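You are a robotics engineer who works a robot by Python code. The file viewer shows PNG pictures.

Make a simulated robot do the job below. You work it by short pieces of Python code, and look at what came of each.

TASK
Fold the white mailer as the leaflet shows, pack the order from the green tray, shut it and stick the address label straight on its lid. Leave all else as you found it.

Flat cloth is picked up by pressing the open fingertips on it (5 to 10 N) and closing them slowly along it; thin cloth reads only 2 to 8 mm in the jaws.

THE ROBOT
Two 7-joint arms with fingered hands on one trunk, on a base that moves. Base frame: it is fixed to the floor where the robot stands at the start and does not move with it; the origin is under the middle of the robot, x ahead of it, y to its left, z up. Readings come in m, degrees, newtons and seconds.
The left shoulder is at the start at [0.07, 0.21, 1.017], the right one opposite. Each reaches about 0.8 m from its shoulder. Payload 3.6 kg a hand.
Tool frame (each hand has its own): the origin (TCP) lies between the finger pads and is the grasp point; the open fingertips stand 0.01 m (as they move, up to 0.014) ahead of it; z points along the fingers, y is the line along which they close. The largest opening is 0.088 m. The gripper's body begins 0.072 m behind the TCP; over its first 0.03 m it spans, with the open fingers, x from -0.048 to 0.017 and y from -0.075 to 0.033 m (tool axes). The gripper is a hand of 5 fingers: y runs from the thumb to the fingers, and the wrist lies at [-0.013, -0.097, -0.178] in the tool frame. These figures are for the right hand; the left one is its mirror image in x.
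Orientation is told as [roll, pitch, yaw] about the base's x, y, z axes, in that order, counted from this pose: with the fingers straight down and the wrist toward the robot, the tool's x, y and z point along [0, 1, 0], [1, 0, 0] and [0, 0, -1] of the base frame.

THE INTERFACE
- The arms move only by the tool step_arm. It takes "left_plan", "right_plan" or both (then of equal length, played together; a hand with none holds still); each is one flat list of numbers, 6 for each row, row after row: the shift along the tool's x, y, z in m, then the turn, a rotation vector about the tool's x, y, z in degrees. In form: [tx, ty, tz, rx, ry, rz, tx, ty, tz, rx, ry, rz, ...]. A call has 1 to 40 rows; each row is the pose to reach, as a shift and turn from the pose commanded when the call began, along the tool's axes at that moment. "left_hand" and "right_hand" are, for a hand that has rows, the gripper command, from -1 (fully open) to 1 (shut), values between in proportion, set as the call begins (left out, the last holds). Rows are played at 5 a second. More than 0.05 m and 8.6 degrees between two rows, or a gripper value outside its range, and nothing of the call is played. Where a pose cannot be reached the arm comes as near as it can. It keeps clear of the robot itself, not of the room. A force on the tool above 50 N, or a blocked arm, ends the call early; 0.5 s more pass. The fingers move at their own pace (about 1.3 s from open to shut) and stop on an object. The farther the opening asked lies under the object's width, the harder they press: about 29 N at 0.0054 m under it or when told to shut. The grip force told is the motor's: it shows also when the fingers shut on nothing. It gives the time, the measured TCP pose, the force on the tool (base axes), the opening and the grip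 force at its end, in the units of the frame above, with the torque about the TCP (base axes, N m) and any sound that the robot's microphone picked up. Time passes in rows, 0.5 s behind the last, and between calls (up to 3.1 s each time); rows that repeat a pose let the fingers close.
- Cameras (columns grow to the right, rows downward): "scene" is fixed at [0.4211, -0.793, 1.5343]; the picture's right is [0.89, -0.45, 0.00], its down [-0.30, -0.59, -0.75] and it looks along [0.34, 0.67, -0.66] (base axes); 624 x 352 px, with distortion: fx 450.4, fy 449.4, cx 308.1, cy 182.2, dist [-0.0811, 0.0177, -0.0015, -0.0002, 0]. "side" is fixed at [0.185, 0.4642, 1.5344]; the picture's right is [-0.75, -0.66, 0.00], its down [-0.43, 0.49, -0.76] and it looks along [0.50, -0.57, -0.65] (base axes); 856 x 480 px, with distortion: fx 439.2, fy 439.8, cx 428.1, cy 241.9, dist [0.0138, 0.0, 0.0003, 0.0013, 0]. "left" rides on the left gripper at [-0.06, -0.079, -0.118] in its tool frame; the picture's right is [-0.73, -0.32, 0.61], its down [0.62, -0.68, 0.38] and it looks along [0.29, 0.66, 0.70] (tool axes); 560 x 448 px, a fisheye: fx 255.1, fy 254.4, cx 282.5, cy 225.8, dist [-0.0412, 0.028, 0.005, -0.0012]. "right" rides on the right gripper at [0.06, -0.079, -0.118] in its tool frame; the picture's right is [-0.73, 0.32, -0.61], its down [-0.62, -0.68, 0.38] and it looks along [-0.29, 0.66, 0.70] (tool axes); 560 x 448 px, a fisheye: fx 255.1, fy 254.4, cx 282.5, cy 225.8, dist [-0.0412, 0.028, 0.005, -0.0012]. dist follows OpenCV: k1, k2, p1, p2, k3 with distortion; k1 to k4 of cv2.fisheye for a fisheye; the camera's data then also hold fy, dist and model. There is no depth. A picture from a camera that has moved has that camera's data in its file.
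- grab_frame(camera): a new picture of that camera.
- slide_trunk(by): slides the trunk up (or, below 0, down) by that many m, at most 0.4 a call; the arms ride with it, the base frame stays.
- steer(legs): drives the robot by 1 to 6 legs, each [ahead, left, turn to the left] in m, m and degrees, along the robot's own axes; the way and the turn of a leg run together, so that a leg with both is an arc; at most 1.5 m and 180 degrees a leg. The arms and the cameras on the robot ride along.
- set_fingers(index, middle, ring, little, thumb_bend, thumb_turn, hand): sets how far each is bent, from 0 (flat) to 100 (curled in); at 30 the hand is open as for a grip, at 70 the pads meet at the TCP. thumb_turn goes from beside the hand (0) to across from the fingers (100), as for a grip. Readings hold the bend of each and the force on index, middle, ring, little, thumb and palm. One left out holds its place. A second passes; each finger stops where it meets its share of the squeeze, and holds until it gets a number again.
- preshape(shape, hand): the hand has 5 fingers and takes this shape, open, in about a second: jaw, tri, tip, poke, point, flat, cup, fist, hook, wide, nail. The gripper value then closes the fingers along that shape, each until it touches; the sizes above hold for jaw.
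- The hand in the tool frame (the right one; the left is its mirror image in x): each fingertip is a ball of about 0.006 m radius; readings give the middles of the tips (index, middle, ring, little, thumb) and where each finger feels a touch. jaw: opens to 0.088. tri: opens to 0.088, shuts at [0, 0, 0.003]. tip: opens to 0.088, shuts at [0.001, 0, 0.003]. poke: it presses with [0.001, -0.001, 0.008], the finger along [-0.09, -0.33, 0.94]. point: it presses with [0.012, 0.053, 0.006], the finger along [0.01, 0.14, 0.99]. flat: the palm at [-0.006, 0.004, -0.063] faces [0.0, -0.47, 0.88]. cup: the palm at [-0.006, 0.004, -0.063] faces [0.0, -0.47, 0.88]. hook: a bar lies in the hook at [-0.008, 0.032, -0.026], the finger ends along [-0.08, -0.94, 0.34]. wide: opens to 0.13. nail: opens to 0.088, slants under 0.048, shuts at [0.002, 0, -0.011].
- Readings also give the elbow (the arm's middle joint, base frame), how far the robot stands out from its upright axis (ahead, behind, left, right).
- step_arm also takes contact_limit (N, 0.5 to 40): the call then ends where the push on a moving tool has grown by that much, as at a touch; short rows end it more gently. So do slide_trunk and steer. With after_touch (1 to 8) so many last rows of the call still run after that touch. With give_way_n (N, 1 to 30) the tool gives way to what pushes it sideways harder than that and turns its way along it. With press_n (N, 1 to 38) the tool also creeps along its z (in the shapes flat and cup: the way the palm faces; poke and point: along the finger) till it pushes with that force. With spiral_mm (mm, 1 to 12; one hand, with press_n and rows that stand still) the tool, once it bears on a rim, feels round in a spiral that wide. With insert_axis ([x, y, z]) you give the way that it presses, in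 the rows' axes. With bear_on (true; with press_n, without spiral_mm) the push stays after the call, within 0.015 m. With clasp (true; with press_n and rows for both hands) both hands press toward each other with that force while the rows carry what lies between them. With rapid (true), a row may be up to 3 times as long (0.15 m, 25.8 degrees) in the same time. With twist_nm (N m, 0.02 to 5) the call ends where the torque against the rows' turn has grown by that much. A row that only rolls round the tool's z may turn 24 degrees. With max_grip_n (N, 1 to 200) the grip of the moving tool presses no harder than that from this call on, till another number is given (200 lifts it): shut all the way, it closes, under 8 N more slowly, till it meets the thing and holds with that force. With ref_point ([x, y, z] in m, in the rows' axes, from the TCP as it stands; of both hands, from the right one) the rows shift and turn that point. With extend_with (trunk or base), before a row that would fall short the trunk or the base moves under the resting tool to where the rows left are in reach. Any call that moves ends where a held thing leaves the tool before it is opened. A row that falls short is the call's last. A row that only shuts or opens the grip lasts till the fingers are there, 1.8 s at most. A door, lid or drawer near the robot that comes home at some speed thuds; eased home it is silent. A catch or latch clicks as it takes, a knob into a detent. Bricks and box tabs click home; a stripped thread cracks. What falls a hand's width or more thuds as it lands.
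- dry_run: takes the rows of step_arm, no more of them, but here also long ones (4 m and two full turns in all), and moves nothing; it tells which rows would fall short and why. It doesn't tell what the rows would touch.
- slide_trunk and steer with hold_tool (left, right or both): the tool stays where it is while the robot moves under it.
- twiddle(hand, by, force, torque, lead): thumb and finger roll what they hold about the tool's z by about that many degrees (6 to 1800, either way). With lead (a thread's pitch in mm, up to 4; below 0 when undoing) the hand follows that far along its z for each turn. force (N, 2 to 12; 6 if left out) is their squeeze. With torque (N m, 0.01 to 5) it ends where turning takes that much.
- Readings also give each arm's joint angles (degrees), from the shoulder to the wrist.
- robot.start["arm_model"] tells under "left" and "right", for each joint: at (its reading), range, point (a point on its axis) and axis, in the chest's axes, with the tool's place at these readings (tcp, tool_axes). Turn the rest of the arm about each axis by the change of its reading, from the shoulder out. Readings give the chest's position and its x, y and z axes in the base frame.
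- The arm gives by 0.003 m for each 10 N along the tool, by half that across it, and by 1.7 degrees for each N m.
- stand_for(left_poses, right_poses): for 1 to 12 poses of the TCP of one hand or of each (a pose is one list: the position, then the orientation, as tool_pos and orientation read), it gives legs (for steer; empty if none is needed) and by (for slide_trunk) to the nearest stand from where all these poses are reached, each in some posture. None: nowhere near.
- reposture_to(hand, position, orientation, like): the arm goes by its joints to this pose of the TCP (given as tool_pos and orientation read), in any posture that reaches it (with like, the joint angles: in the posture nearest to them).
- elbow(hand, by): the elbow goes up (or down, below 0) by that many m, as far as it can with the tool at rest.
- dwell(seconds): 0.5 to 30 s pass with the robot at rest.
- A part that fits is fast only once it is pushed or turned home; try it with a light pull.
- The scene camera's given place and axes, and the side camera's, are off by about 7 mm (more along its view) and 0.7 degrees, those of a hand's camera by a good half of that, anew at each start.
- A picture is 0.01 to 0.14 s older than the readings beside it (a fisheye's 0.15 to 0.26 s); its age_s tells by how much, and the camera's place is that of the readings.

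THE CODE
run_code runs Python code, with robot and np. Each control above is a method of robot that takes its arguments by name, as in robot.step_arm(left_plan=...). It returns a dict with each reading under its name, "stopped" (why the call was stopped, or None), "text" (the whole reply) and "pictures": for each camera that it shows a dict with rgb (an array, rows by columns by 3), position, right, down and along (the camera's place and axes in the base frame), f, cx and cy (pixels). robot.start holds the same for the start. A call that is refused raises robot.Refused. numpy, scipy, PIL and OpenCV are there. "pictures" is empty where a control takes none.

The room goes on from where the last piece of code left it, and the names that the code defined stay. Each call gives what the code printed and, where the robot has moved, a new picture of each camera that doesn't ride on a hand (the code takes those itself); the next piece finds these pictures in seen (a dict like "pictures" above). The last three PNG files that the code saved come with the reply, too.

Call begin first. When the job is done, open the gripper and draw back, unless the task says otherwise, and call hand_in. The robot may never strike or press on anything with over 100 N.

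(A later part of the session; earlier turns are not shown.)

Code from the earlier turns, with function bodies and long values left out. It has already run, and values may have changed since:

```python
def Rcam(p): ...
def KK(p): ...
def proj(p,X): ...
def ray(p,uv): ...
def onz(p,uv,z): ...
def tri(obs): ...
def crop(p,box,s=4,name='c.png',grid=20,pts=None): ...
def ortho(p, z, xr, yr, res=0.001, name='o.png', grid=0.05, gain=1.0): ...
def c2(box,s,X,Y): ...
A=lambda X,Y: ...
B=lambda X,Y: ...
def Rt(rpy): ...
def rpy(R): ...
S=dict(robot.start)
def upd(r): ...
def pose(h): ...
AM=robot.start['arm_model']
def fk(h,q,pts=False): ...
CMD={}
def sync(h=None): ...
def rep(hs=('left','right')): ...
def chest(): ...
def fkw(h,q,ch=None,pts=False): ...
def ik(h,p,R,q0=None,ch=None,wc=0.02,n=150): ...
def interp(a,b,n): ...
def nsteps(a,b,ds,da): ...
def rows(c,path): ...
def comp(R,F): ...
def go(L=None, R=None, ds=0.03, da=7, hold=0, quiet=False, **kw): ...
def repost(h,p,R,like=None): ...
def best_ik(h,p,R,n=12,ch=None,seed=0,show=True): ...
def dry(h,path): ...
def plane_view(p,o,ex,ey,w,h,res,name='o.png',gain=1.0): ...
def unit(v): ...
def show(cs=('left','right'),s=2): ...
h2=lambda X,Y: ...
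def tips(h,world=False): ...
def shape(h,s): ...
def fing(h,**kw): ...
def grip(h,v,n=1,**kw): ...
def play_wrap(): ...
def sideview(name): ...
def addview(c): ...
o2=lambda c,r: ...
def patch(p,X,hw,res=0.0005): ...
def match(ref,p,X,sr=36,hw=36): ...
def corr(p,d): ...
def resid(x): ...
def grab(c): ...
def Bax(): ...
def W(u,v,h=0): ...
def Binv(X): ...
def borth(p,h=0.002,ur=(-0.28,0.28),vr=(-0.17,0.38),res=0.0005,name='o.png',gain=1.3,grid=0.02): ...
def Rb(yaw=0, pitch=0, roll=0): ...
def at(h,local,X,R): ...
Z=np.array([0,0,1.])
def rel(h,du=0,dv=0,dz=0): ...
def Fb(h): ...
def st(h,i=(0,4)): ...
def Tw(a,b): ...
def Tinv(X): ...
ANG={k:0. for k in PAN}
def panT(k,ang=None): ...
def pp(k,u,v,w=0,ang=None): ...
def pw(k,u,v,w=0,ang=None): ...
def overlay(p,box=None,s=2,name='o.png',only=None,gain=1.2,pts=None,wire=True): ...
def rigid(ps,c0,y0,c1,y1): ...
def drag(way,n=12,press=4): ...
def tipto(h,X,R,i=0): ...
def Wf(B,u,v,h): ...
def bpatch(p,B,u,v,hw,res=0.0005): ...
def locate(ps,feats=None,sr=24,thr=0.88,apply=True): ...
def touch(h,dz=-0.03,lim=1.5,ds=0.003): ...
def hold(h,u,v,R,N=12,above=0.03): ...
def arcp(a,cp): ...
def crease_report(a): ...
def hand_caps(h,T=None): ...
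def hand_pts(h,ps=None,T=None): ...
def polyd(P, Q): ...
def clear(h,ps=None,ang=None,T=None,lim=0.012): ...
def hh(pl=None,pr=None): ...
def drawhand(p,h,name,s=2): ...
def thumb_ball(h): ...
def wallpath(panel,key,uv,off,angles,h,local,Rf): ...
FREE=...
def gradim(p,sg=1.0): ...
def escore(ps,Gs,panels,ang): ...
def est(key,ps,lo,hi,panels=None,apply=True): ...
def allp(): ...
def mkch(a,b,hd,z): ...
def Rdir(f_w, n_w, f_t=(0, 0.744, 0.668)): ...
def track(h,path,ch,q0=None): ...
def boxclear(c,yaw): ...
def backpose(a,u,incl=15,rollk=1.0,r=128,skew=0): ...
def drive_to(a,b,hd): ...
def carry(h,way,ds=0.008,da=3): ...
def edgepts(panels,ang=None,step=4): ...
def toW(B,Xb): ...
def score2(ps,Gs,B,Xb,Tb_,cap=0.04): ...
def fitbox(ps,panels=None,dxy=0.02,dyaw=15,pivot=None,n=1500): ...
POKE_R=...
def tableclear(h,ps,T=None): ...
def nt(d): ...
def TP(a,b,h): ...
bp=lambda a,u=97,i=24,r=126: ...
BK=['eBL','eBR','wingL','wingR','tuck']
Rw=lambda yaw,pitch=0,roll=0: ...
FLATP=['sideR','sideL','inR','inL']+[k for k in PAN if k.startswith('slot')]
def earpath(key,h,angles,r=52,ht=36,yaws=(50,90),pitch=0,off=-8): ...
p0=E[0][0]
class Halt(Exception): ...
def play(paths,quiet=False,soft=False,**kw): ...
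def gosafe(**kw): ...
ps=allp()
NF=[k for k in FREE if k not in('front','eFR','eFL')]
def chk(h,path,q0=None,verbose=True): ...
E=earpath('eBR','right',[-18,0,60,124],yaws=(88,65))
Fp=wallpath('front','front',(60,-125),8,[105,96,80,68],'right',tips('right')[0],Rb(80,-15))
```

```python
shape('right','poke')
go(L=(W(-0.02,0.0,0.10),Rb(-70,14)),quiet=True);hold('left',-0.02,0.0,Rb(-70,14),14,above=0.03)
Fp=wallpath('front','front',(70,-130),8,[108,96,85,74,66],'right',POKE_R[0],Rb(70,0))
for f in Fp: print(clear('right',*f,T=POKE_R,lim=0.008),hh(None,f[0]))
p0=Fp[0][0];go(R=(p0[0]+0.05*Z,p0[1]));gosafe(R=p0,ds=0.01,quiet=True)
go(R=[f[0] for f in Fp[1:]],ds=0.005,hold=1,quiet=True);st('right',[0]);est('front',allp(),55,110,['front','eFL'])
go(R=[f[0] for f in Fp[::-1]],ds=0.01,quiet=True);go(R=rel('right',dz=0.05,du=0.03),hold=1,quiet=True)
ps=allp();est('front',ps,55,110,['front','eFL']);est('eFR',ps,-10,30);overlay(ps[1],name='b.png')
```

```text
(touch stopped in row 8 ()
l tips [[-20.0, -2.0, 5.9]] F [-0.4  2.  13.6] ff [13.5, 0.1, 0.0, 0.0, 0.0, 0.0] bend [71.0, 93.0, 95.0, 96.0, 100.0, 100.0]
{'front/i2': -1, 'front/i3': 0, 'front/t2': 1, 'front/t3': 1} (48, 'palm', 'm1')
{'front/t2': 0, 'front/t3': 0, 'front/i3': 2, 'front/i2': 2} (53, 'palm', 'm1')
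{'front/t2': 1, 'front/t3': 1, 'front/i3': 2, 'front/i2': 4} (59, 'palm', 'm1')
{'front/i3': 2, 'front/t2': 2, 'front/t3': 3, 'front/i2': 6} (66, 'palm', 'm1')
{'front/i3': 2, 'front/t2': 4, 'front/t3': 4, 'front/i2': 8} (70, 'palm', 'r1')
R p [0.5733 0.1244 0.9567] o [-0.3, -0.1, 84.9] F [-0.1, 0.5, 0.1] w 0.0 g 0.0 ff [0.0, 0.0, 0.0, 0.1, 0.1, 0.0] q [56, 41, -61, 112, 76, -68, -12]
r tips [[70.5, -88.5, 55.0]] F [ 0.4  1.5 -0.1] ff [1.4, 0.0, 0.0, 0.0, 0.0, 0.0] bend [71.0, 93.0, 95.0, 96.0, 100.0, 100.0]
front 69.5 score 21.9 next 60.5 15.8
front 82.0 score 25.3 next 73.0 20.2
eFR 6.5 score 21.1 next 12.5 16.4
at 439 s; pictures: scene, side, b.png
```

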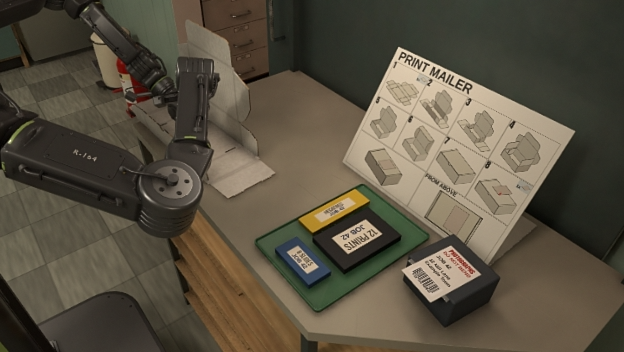

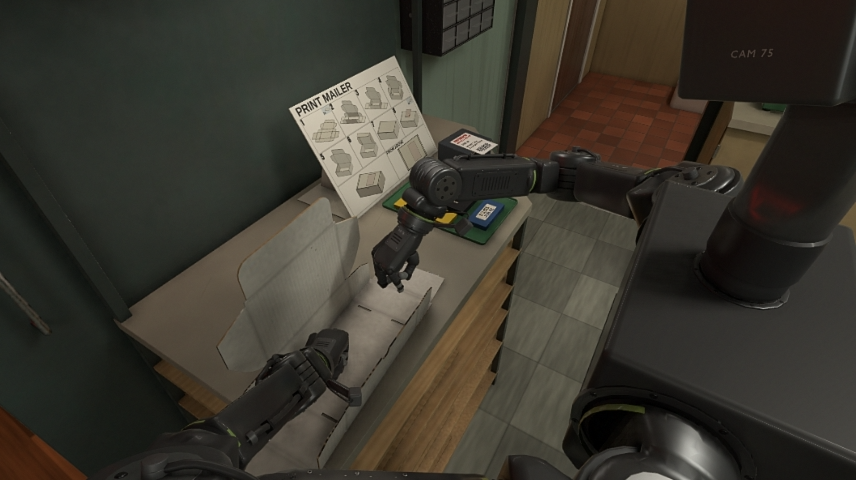

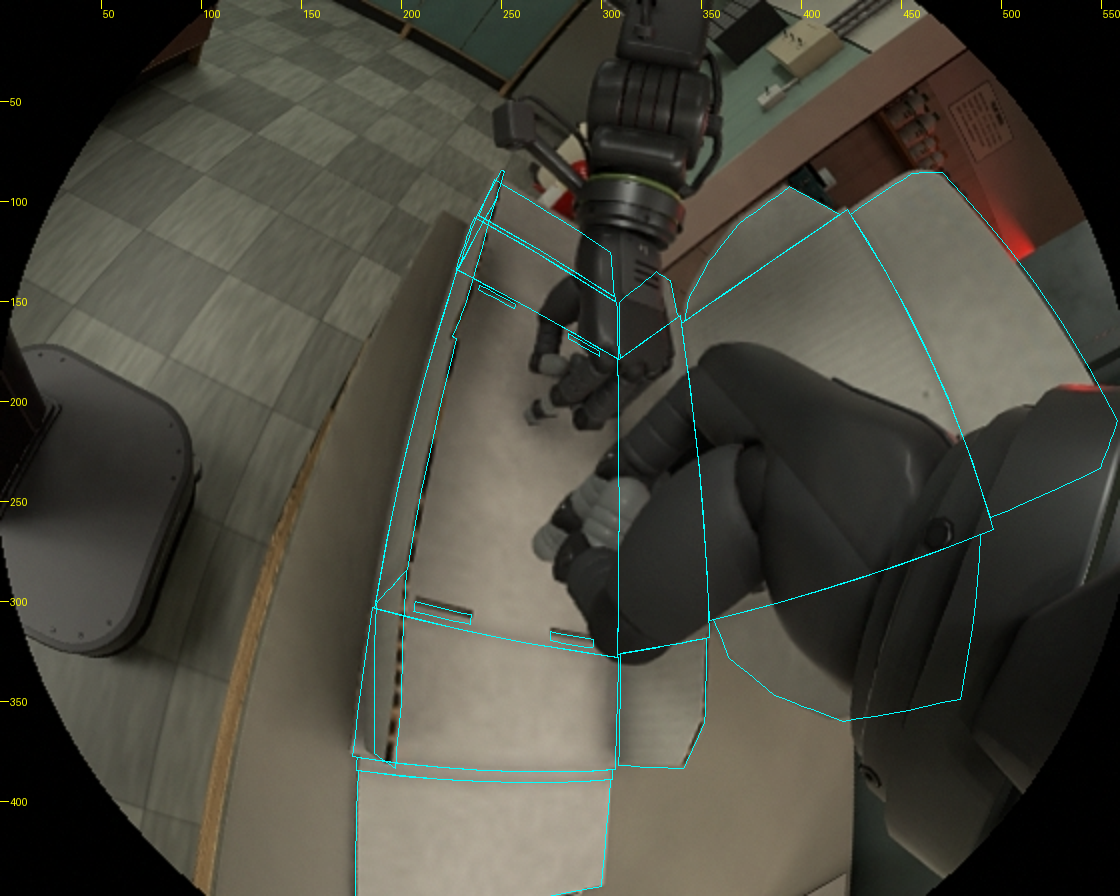

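```python
go(R=(W(0.24,-0.09,0.11),Rb(75,0)),quiet=True)
shape('right','point');fing('right',index=4);upd(robot.dwell(seconds=0.6))
ANG['front']=84
E=earpath('eFR','right',[-18,0,15,30,45,60,75,90,105,115,124],yaws=(75,90));p0=E[0][0]
go(R=(p0[0]+0.05*Z-0.005*Bax()[1],p0[1]),quiet=True);gosafe(R=p0,ds=0.01,quiet=True)
go(R=[e[0] for e in E[1:]],ds=0.007,da=4,hold=3,quiet=True);st('right',[0])
ps=allp();est('front',ps,70,110,['front','eFL']);est('eFR',ps,90,140);overlay(ps[0],name='c.png')
go(R=[e[0] for e in E[-2:3:-1]],ds=0.012,da=6,hold=2,quiet=True)
ps=allp();est('front',ps,70,110,['front','eFL']);est('eFR',ps,50,120);overlay(ps[1],name='b.png');overlay(ps[0],name='a.png')
```

```text
r tips [[89.4, -20.5, 45.7]] F [0.7 0.3 0.1] ff [0.6, 0.0, 0.0, 0.1, 0.0, 0.1] bend [0.0, 100.0, 100.0, 98.0, 99.0, 87.0]
front 82.0 score 19.5 next 87.5 17.4
eFR 103.5 score 13.8 next 123.0 13.4
front 70.0 score 25.8 next 82.0 24.3
eFR 94.5 score 14.8 next 100.5 14.7
at 460 s; pictures: scene, side, c.png, b.png, a.png
```

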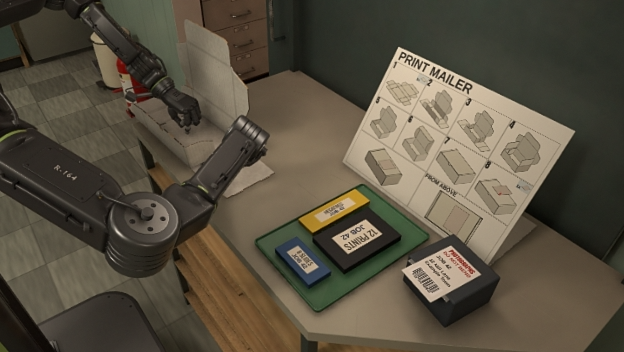

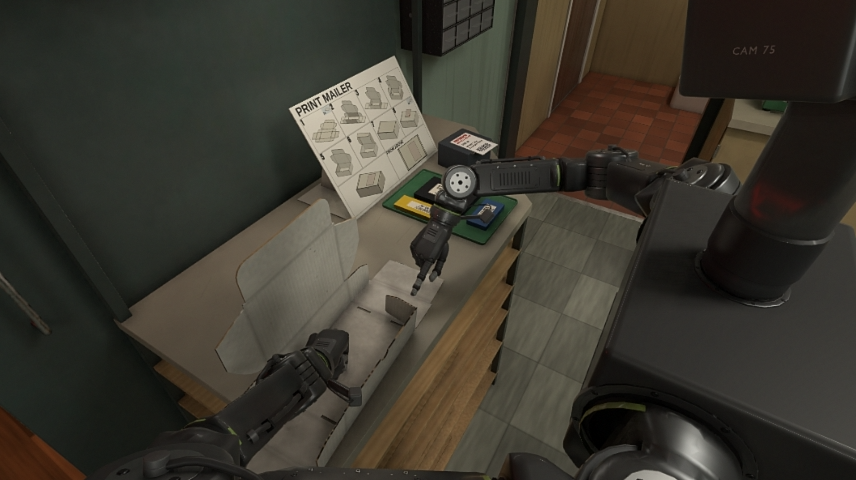

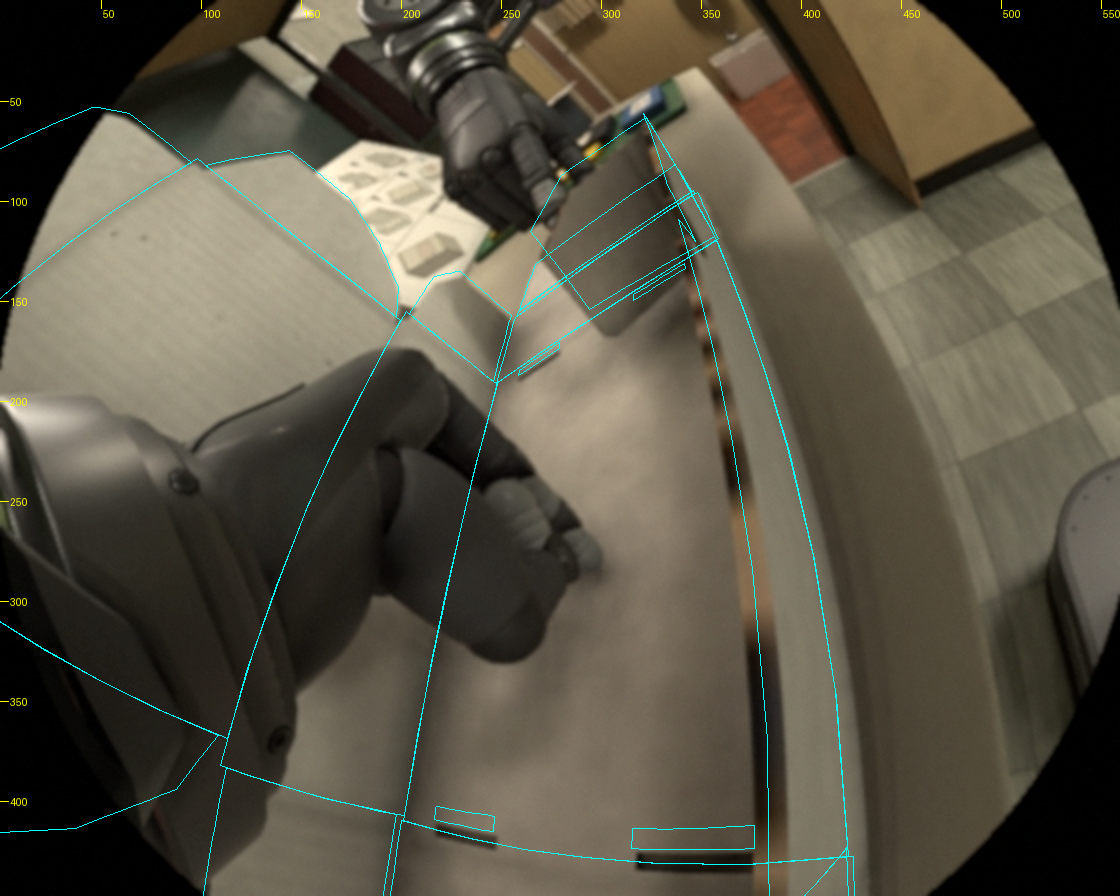

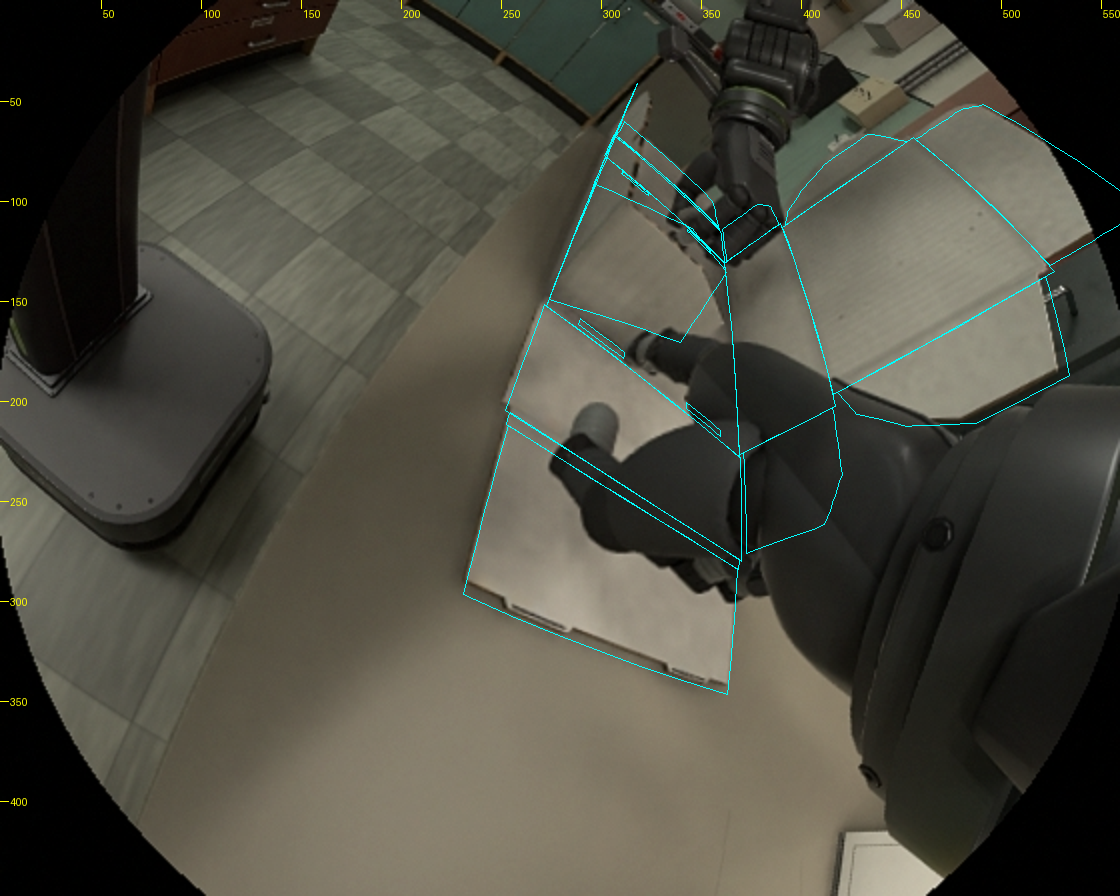

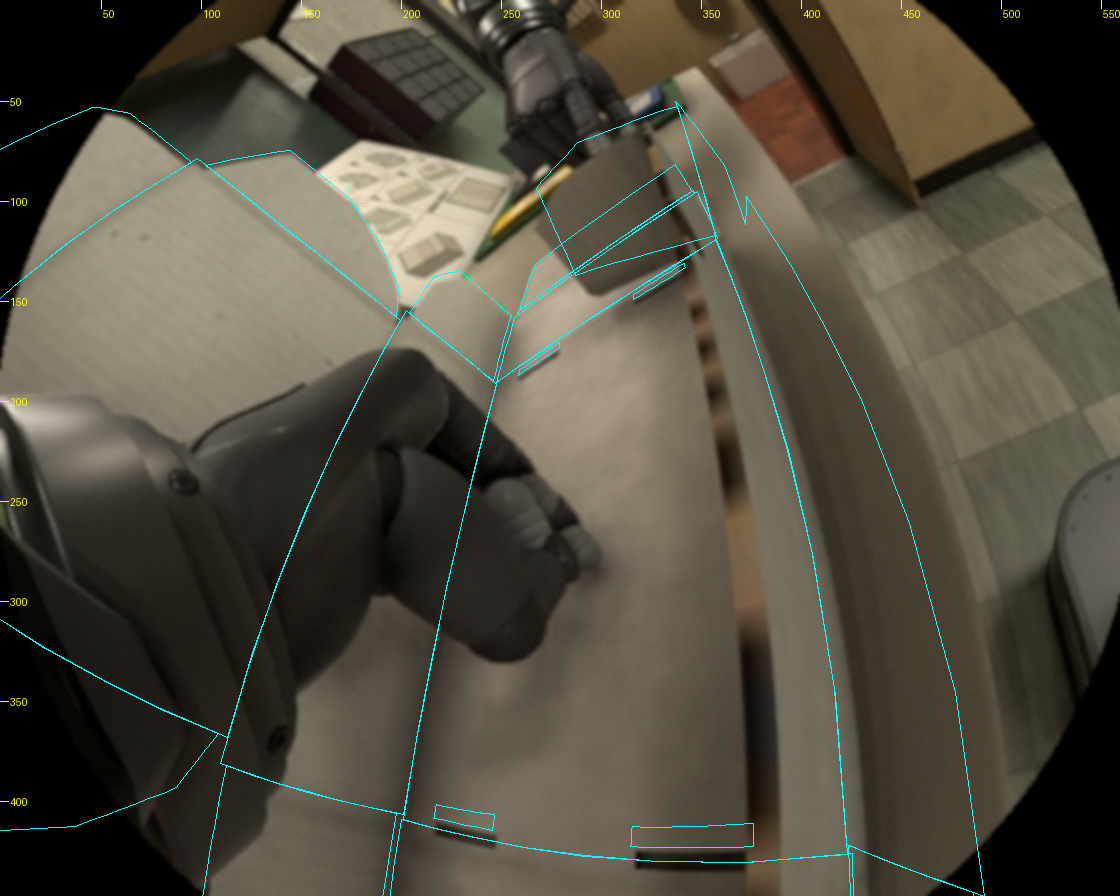

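```python
ANG['front']=84;ANG['eFR']=98
go(R=[rel('right',du=0.02,dz=0.05),(W(0.21,0.05,0.10),Rb(65,-10))],hold=2)
ps=allp();NF=[k for k in FREE if k not in('front','eFR','eFL')]
fitbox(ps,NF,dxy=0.008,dyaw=3,n=300);est('front',ps[1:],78,100,['front','eFL']);est('eFR',ps[1:],70,120);overlay(ps[1],(100,100,400,400),3.5,name='b.png');st('left',[0])
```

```text
R p [0.7018 0.013  0.9519] o [0.0, 9.9, 79.6] F [-0.4, 0.7, -0.1] w 0.0376 g 0.3 ff [0.2, 0.0, 0.0, 0.0, 0.0, 0.0] q [72, 44, -72, 84, 91, -70, -34]
fitbox [np.float64(15.2), np.float64(15.2), np.float64(14.7), np.float64(14.6), np.float64(14.6)] shift [0.1 6.1] dyaw -0.4 -> table [0.1644 0.1111] 14.3
front 80.5 score 25.9 next 86.0 18.4
eFR 80.0 score 20.3 next 85.5 19.3
l tips [[-22.2, -10.3, 6.7]] F [ 0.1 -0.3 12.6] ff [13.1, 0.1, 0.0, 0.0, 0.1, 0.1] bend [75.0, 93.0, 95.0, 96.0, 100.0, 100.0]
at 462 s; pictures: scene, side, b.png
```

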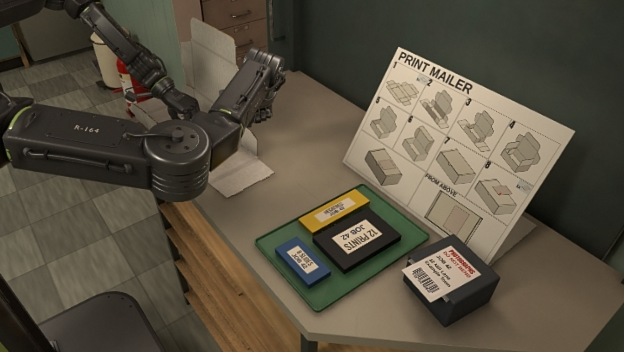

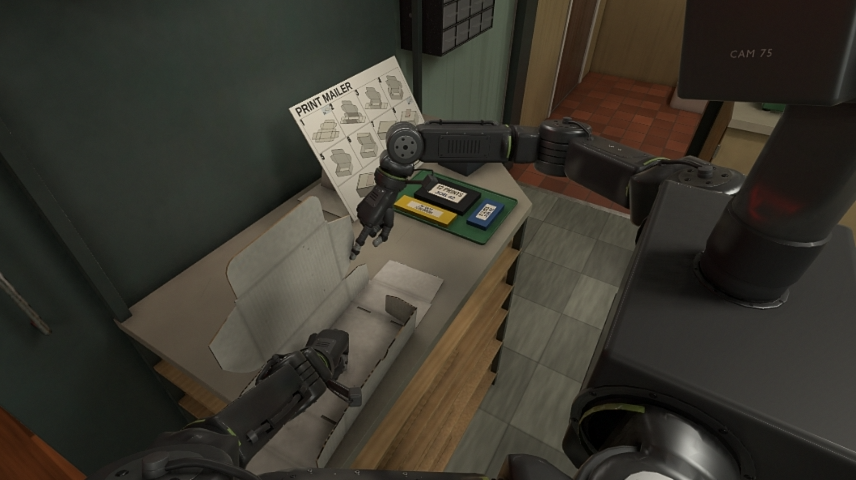

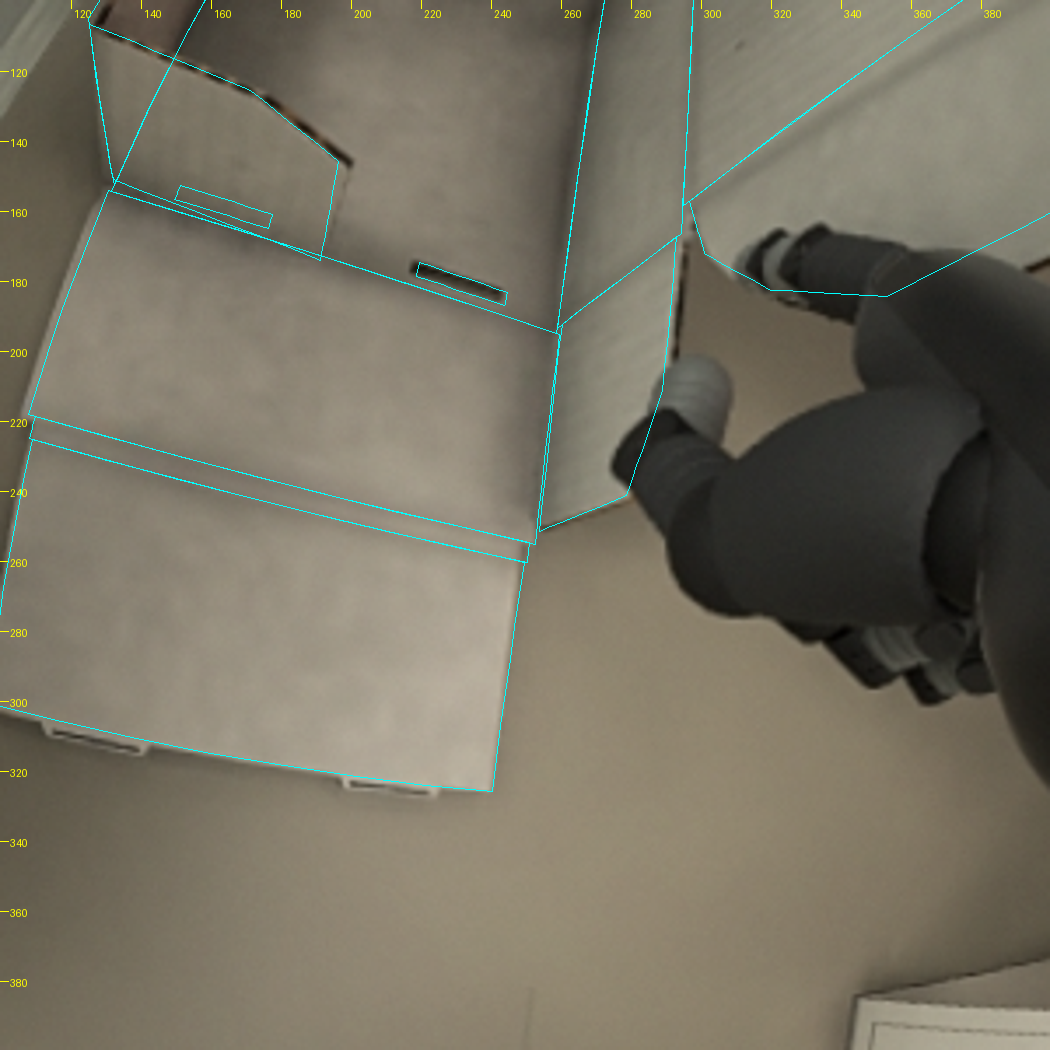

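```python
def pathclear(h,wps,T=None,minc=4,skip0=True):
    cur=CMD[h];worst=(99,None)
    c0=nt(clear(h,cur,T=T,lim=0.02));base=min(c0.values()) if c0 else 20
    for w in wps:
        w=(np.array(w[0],float),w[1] if w[1] is not None else cur[1])
        for ps_ in interp(cur,w,nsteps(cur,w,0.012,6)):
            c=nt(clear(h,ps_,T=T,lim=0.02));tc=tableclear(h,ps_,T);c['table/'+tc[0]]=tc[1]
            d=hh(ps_,None) if h=='left' else hh(None,ps_);c['hand']=d[0]-8
            k=min(c,key=c.get)
            if c[k]<worst[0]: worst=(c[k],k,np.round(Binv(ps_[0])*1000))
        cur=w
    return worst,base
def mv(h,wps,minc=4,**kw):
    wps=wps if isinstance(wps,list) else [wps];worst,base=pathclear(h,wps)
    if worst[0]<min(minc,base-1): print('path too close',worst);raise Halt('clearance')
    kw.setdefault('quiet',True);return go(**{h[0].upper():wps},**kw)
go(R=rel('right',du=0.04,dv=-0.04),hold=2,quiet=True)
ps=allp();fitbox(ps,FLATP,dxy=0.004,dyaw=2,n=100);est('back',ps,70,110,BK);est('lid',ps,-20,20,['wingL','tuck']);est('wingR',ps,-30,30);overlay(ps[1],name='b.png')
```

```text
fitbox [np.float64(19.6), np.float64(19.6), np.float64(19.6), np.float64(19.6), np.float64(19.6)] shift [-3.2 -3.7] dyaw 0.6 -> table [0.1674 0.1073] 14.9
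back 85.5 score 20.6 next 80.0 8.4
lid 0.0 score 19.6 next -8.5 7.5
wingR -1.0 score 30.0 next 4.5 24.3
at 464 s; pictures: scene, side, b.png
```

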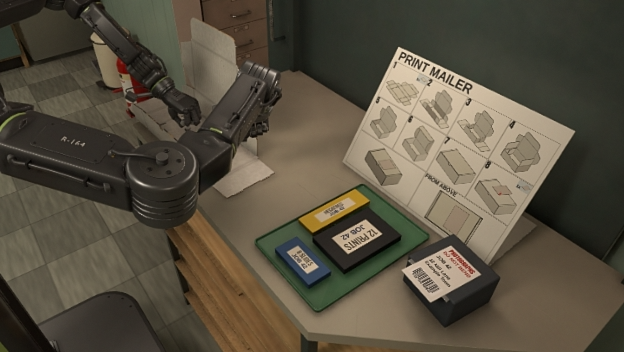

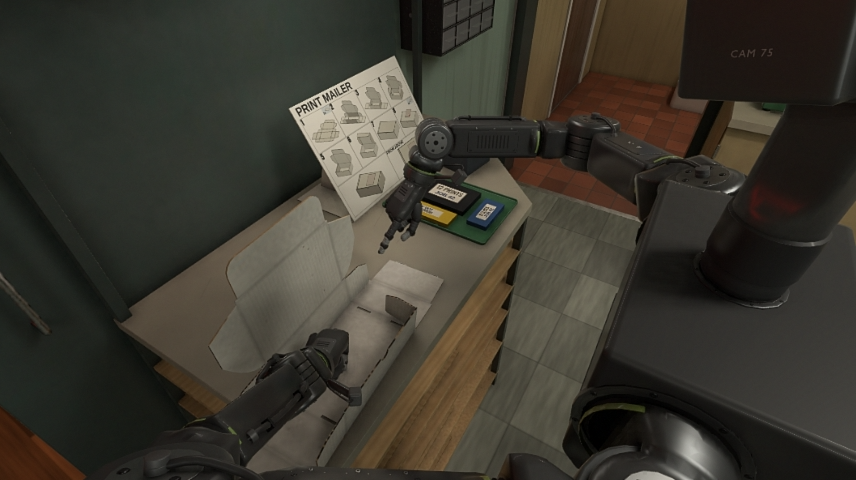

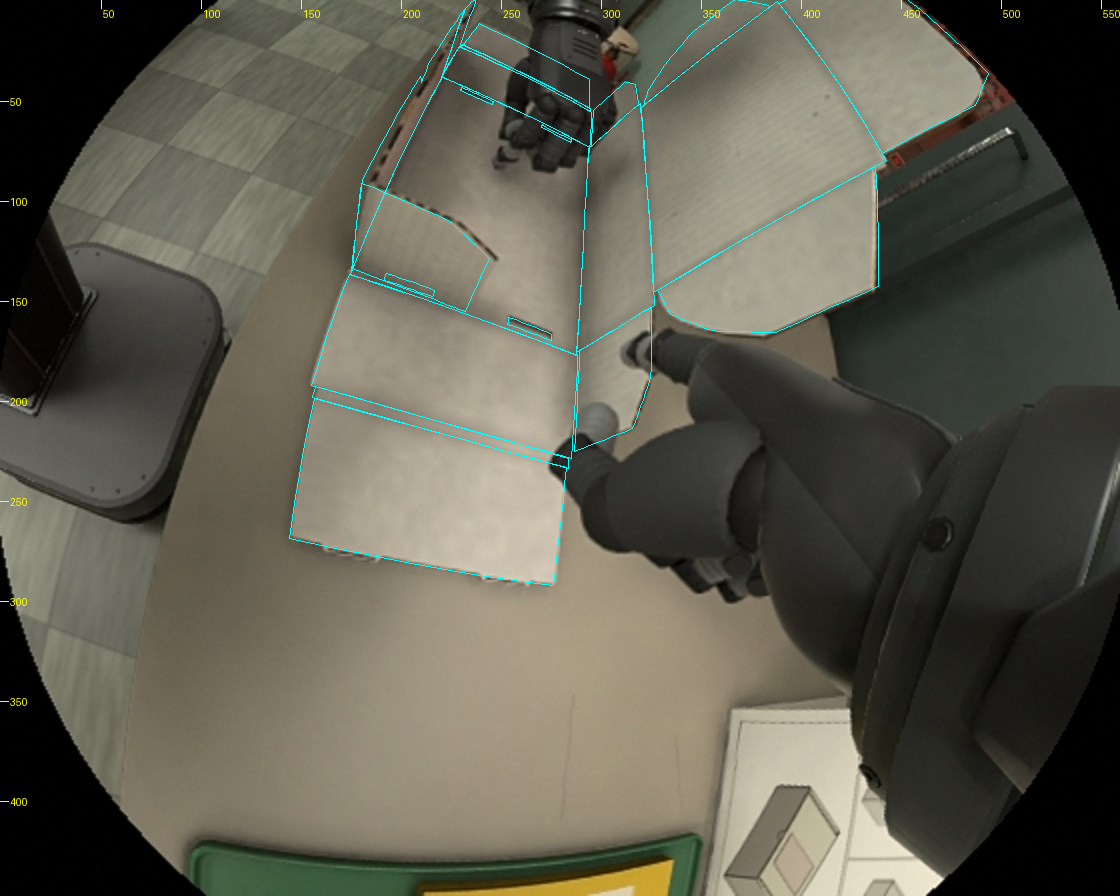

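```python
ANG['wingR']=0;ANG['front']=83
E=earpath('eBR','right',[-12,0,15,30,45,60,75,90,105,118,130],yaws=(84,65),r=56);p0=E[0][0];U,V=Bax()
print(clear('right',p0));chk('right',[(p0[0]+0.035*U,p0[1]),p0])
mv('right',[(p0[0]+0.045*U-0.03*V+0.01*Z,p0[1]),(p0[0]+0.04*U+0.003*V,p0[1]),(p0[0]+0.003*V,p0[1])],minc=2,ds=0.015)
go(R=[e[0] for e in E[1:]],ds=0.007,da=4,hold=3,quiet=True);st('right',[0])
ps=allp();overlay(ps[0],name='c.png',wire=False)
go(R=[e[0] for e in E[-2:4:-1]],ds=0.012,da=6,hold=0,quiet=True)
VIEWR=lambda:(W(0.25,0.01,0.10),Rb(65,-10))
ANG['eBR']=85;mv('right',[rel('right',du=0.03,dv=-0.01,dz=0.02),VIEWR()],hold=2)
ps=allp();fitbox(ps,FLATP,dxy=0.004,dyaw=2,n=100);est('back',ps,70,110,['eBL','wingL','wingR','tuck']);est('eBR',ps[1:],50,120);overlay(ps[1],(120,20,400,300),3.5,name='b.png')
```

```text
{'eBR/i2': 9, 'eBR/i3': 10}
    ([71, 30, -75, 34, 115, -77, -92], np.float64(0.0), 3)
    ([70, 30, -77, 42, 114, -73, -86], np.float64(0.0), 7)
r tips [[87.1, 14.6, 35.7]] F [0.4 0.3 0.3] ff [0.3, 0.0, 0.0, 0.1, 0.1, 0.0] bend [11.0, 100.0, 100.0, 98.0, 99.0, 87.0]
fitbox [np.float64(19.7), np.float64(19.7), np.float64(19.7), np.float64(19.7), np.float64(19.6)] shift [0.8 2.3] dyaw -0.9 -> table [0.1653 0.1085] 14.0
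back 82.0 score 23.0 next 109.5 7.2
eBR 95.0 score 26.6 next 89.5 21.9
at 480 s; pictures: scene, side, c.png, b.png
```

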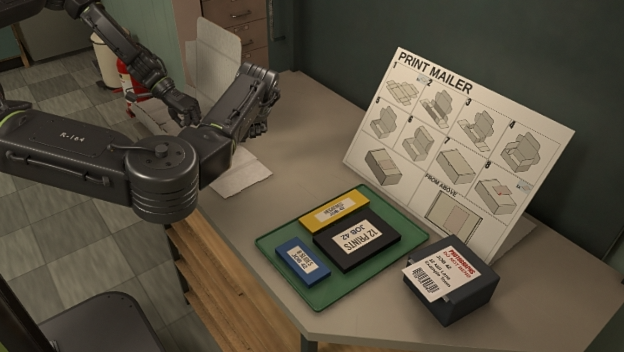

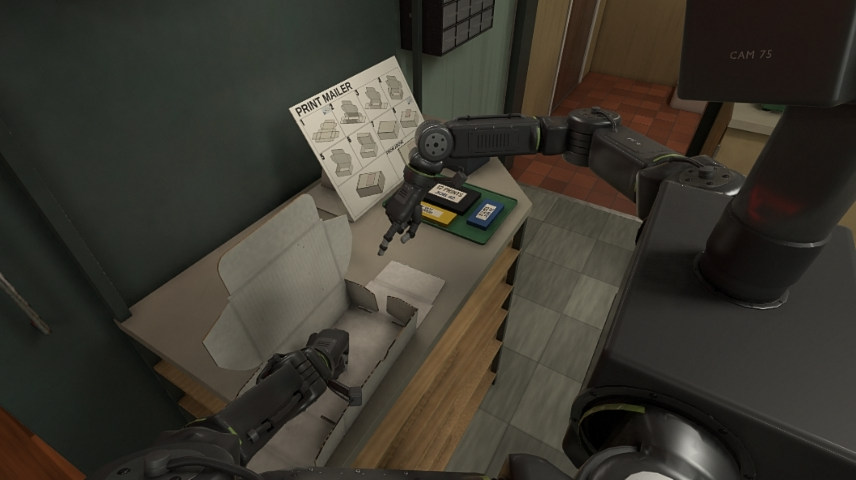

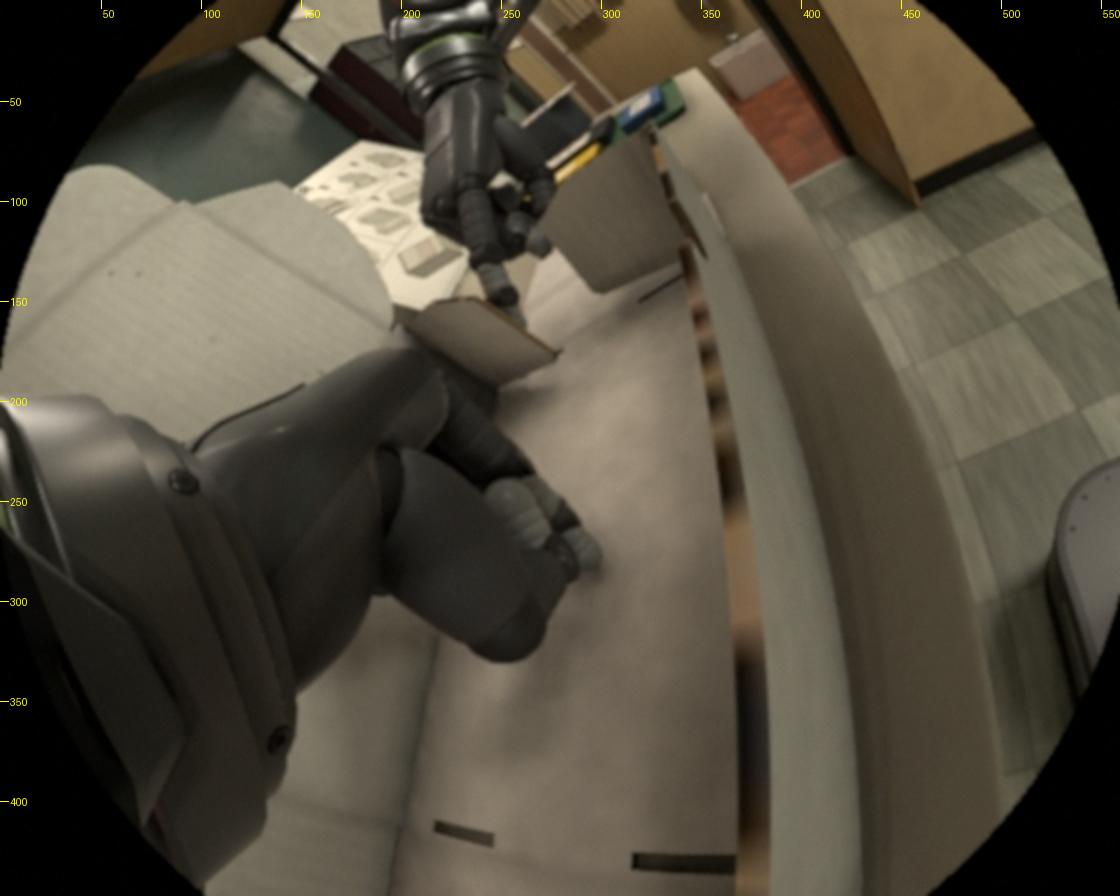

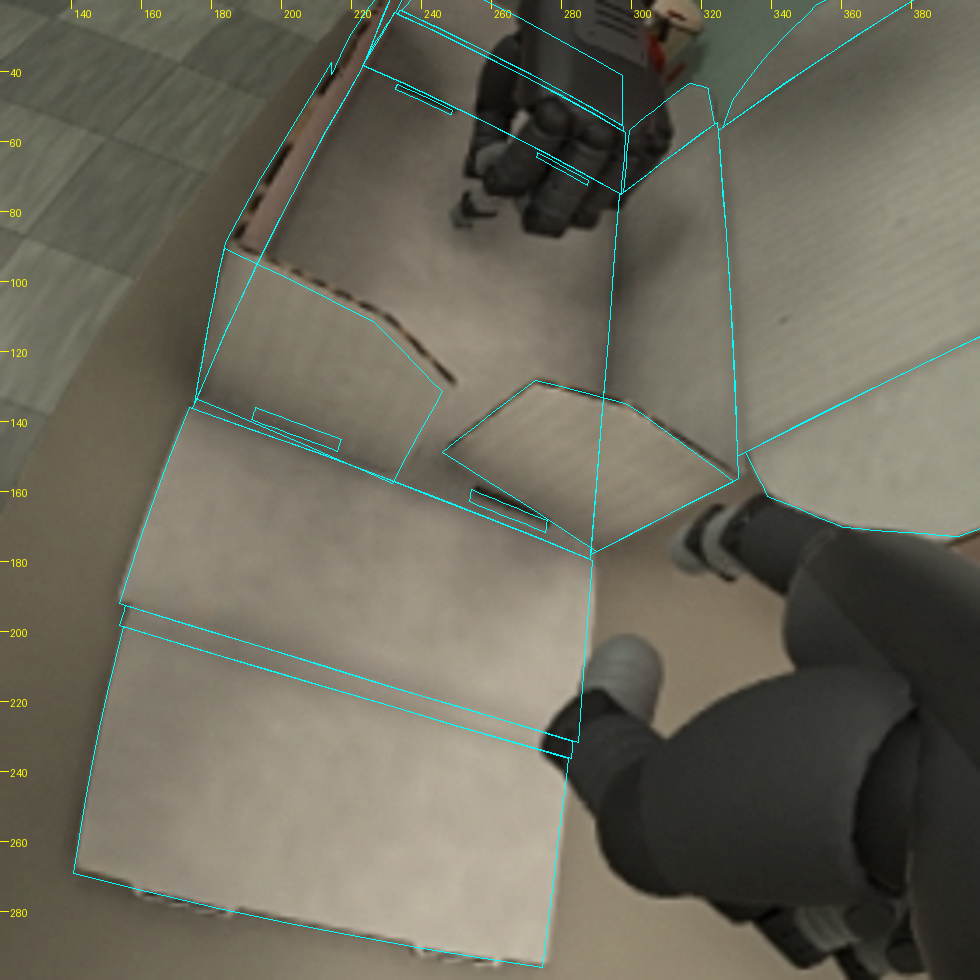

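```python
ANG['eFR']=82
sync('left');go(L=rel('left',dz=0.02),quiet=True)
mv('left',[(W(-0.03,-0.005,0.10),Rb(-70,8)),(W(-0.25,-0.06,0.12),Rb(-70,0))])
shape('left','point');fing('left',index=4);shape('right','poke');upd(robot.dwell(seconds=0.6));print(tips('left')[0])
HR=(W(0.0,-0.005,0.01),Rb(75,16));print(nt(clear('right',HR)))
for key,yw in(('eFL',(75,90)),('eBL',(84,65))):
    E=earpath(key,'left',[-14,0,60,128],yaws=yw,r=55);chk('left',[e[0] for e in E]);print([hh(e[0],HR) for e in E])
```

```text
[-0.0091  0.0789 -0.0177]
{'base/i3': -1, 'base/t2': 11, 'base/t3': 12}
    ([66, 82, -94, 119, -77, 39, 130], np.float64(0.0), 25)
    ([57, 80, -83, 116, -77, 42, 129], np.float64(0.0), 28)
    ([63, 68, -82, 102, -71, 52, 121], np.float64(0.0), 29)
    ([69, 57, -87, 98, -72, 53, 121], np.float64(0.0), 27)
[(165, 'i3', 'i1'), (162, 'i3', 'i1'), (125, 'i3', 'i1'), (64, 'i3', 'i1')]
    ([77, 43, -98, 55, -49, 62, 95], np.float64(0.0), 18)
    ([75, 47, -94, 61, -53, 62, 98], np.float64(0.0), 18)
    ([72, 61, -91, 90, -67, 49, 123], np.float64(0.0), 32)
    ([68, 59, -87, 102, -90, 42, 155], np.float64(0.0), 16)
[(163, 'i3', 'm1'), (159, 'i3', 'm1'), (122, 'i3', 'm1'), (61, 'i3', 'm1')]
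at 489 s; pictures: scene, side
```

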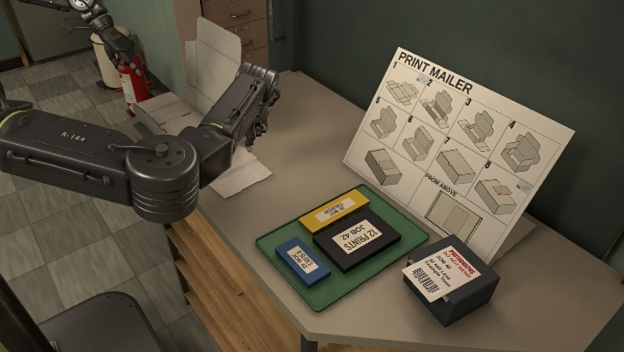

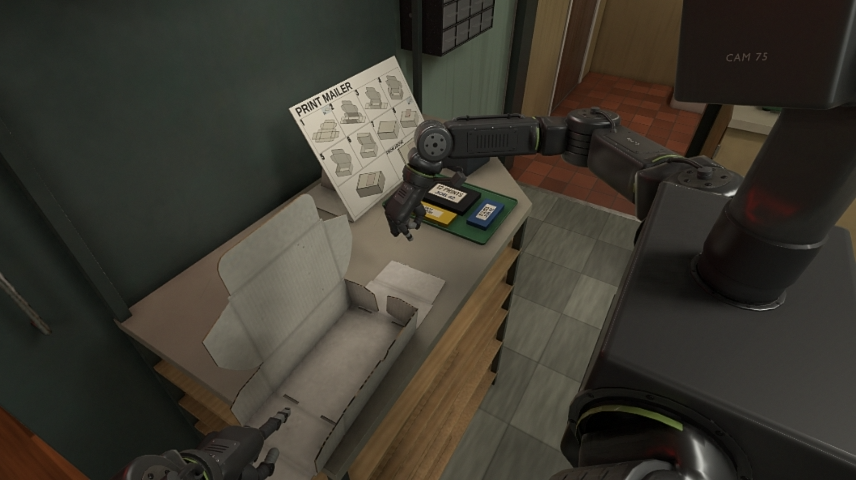

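```python
rep()
mv('right',[(W(0.12,-0.01,0.11),Rb(75,10)),(W(0.0,-0.005,0.09),Rb(75,16)),(W(0.0,-0.005,0.035),Rb(75,16))])
ps=allp();fitbox(ps,FLATP,dxy=0.004,dyaw=2,n=100)
hold('right',0.0,-0.005,Rb(75,17),12,above=0.025)
E=earpath('eFL','left',[-16,0,15,30,45,60,75,90,105,115,125],yaws=(75,90),r=54);p0=E[0][0];U,V=Bax()
mv('left',[(p0[0]+0.06*Z-0.005*V,p0[1]),p0],ds=0.015)
go(L=[e[0] for e in E[1:]],ds=0.007,da=4,hold=3,quiet=True);st('left',[0])
go(L=[e[0] for e in E[-2:4:-1]],ds=0.012,da=6,hold=1,quiet=True)
ANG['eFL']=85;mv('left',rel('left',du=-0.04,dz=0.02),hold=1)
ps=allp();est('front',ps[1:],78,100);est('eFL',ps,50,120);overlay(ps[1],name='b.png');overlay(ps[0],name='a.png');st('right',[0])
```

```text
L p [0.4767 0.44   0.9659] o [-0.3, -0.1, -56.4] F [0.8, 0.7, -0.2] w 0.0393 g 0.1 ff [0.0, 0.0, 0.0, 0.0, 0.0, 0.0] q [121, 78, -135, 116, -64, 45, 134]
R p [ 0.6696 -0.03    0.9497] o [-0.2, 9.8, 79.9] F [0.3, 0.7, -0.7] w 0.0 g 0.1 ff [0.1, 0.1, 0.1, 0.0, 0.1, 0.0] q [73, 55, -77, 94, 95, -67, -34]
fitbox [np.float64(21.3), np.float64(21.3), np.float64(21.3), np.float64(21.3), np.float64(21.3)] shift [-0.1  2.6] dyaw 0.6 -> table [0.1628 0.1089] 14.5
(touch stopped in row 8 ()
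r tips [[-1.6, -6.7, 6.6]] F [-0.  -2.2 12.8] ff [12.0, 0.0, 0.0, 0.1, 0.0, 0.1] bend [71.0, 93.0, 95.0, 96.0, 100.0, 100.0]
l tips [[-85.8, -36.7, 44.2]] F [-1.6  1.5  0.6] ff [1.0, 0.1, 0.0, 0.0, 0.0, 0.0] bend [0.0, 100.0, 100.0, 100.0, 98.0, 86.0]
front 81.5 score 31.2 next 87.0 17.7
eFL 88.0 score 20.7 next 94.5 19.0
r tips [[-2.3, -4.7, 6.6]] F [ 0.9 -1.3 10.8] ff [11.7, 0.0, 0.0, 0.1, 0.0, 0.0] bend [68.0, 93.0, 95.0, 96.0, 100.0, 100.0]
at 512 s; pictures: scene, side, b.png, a.png
```

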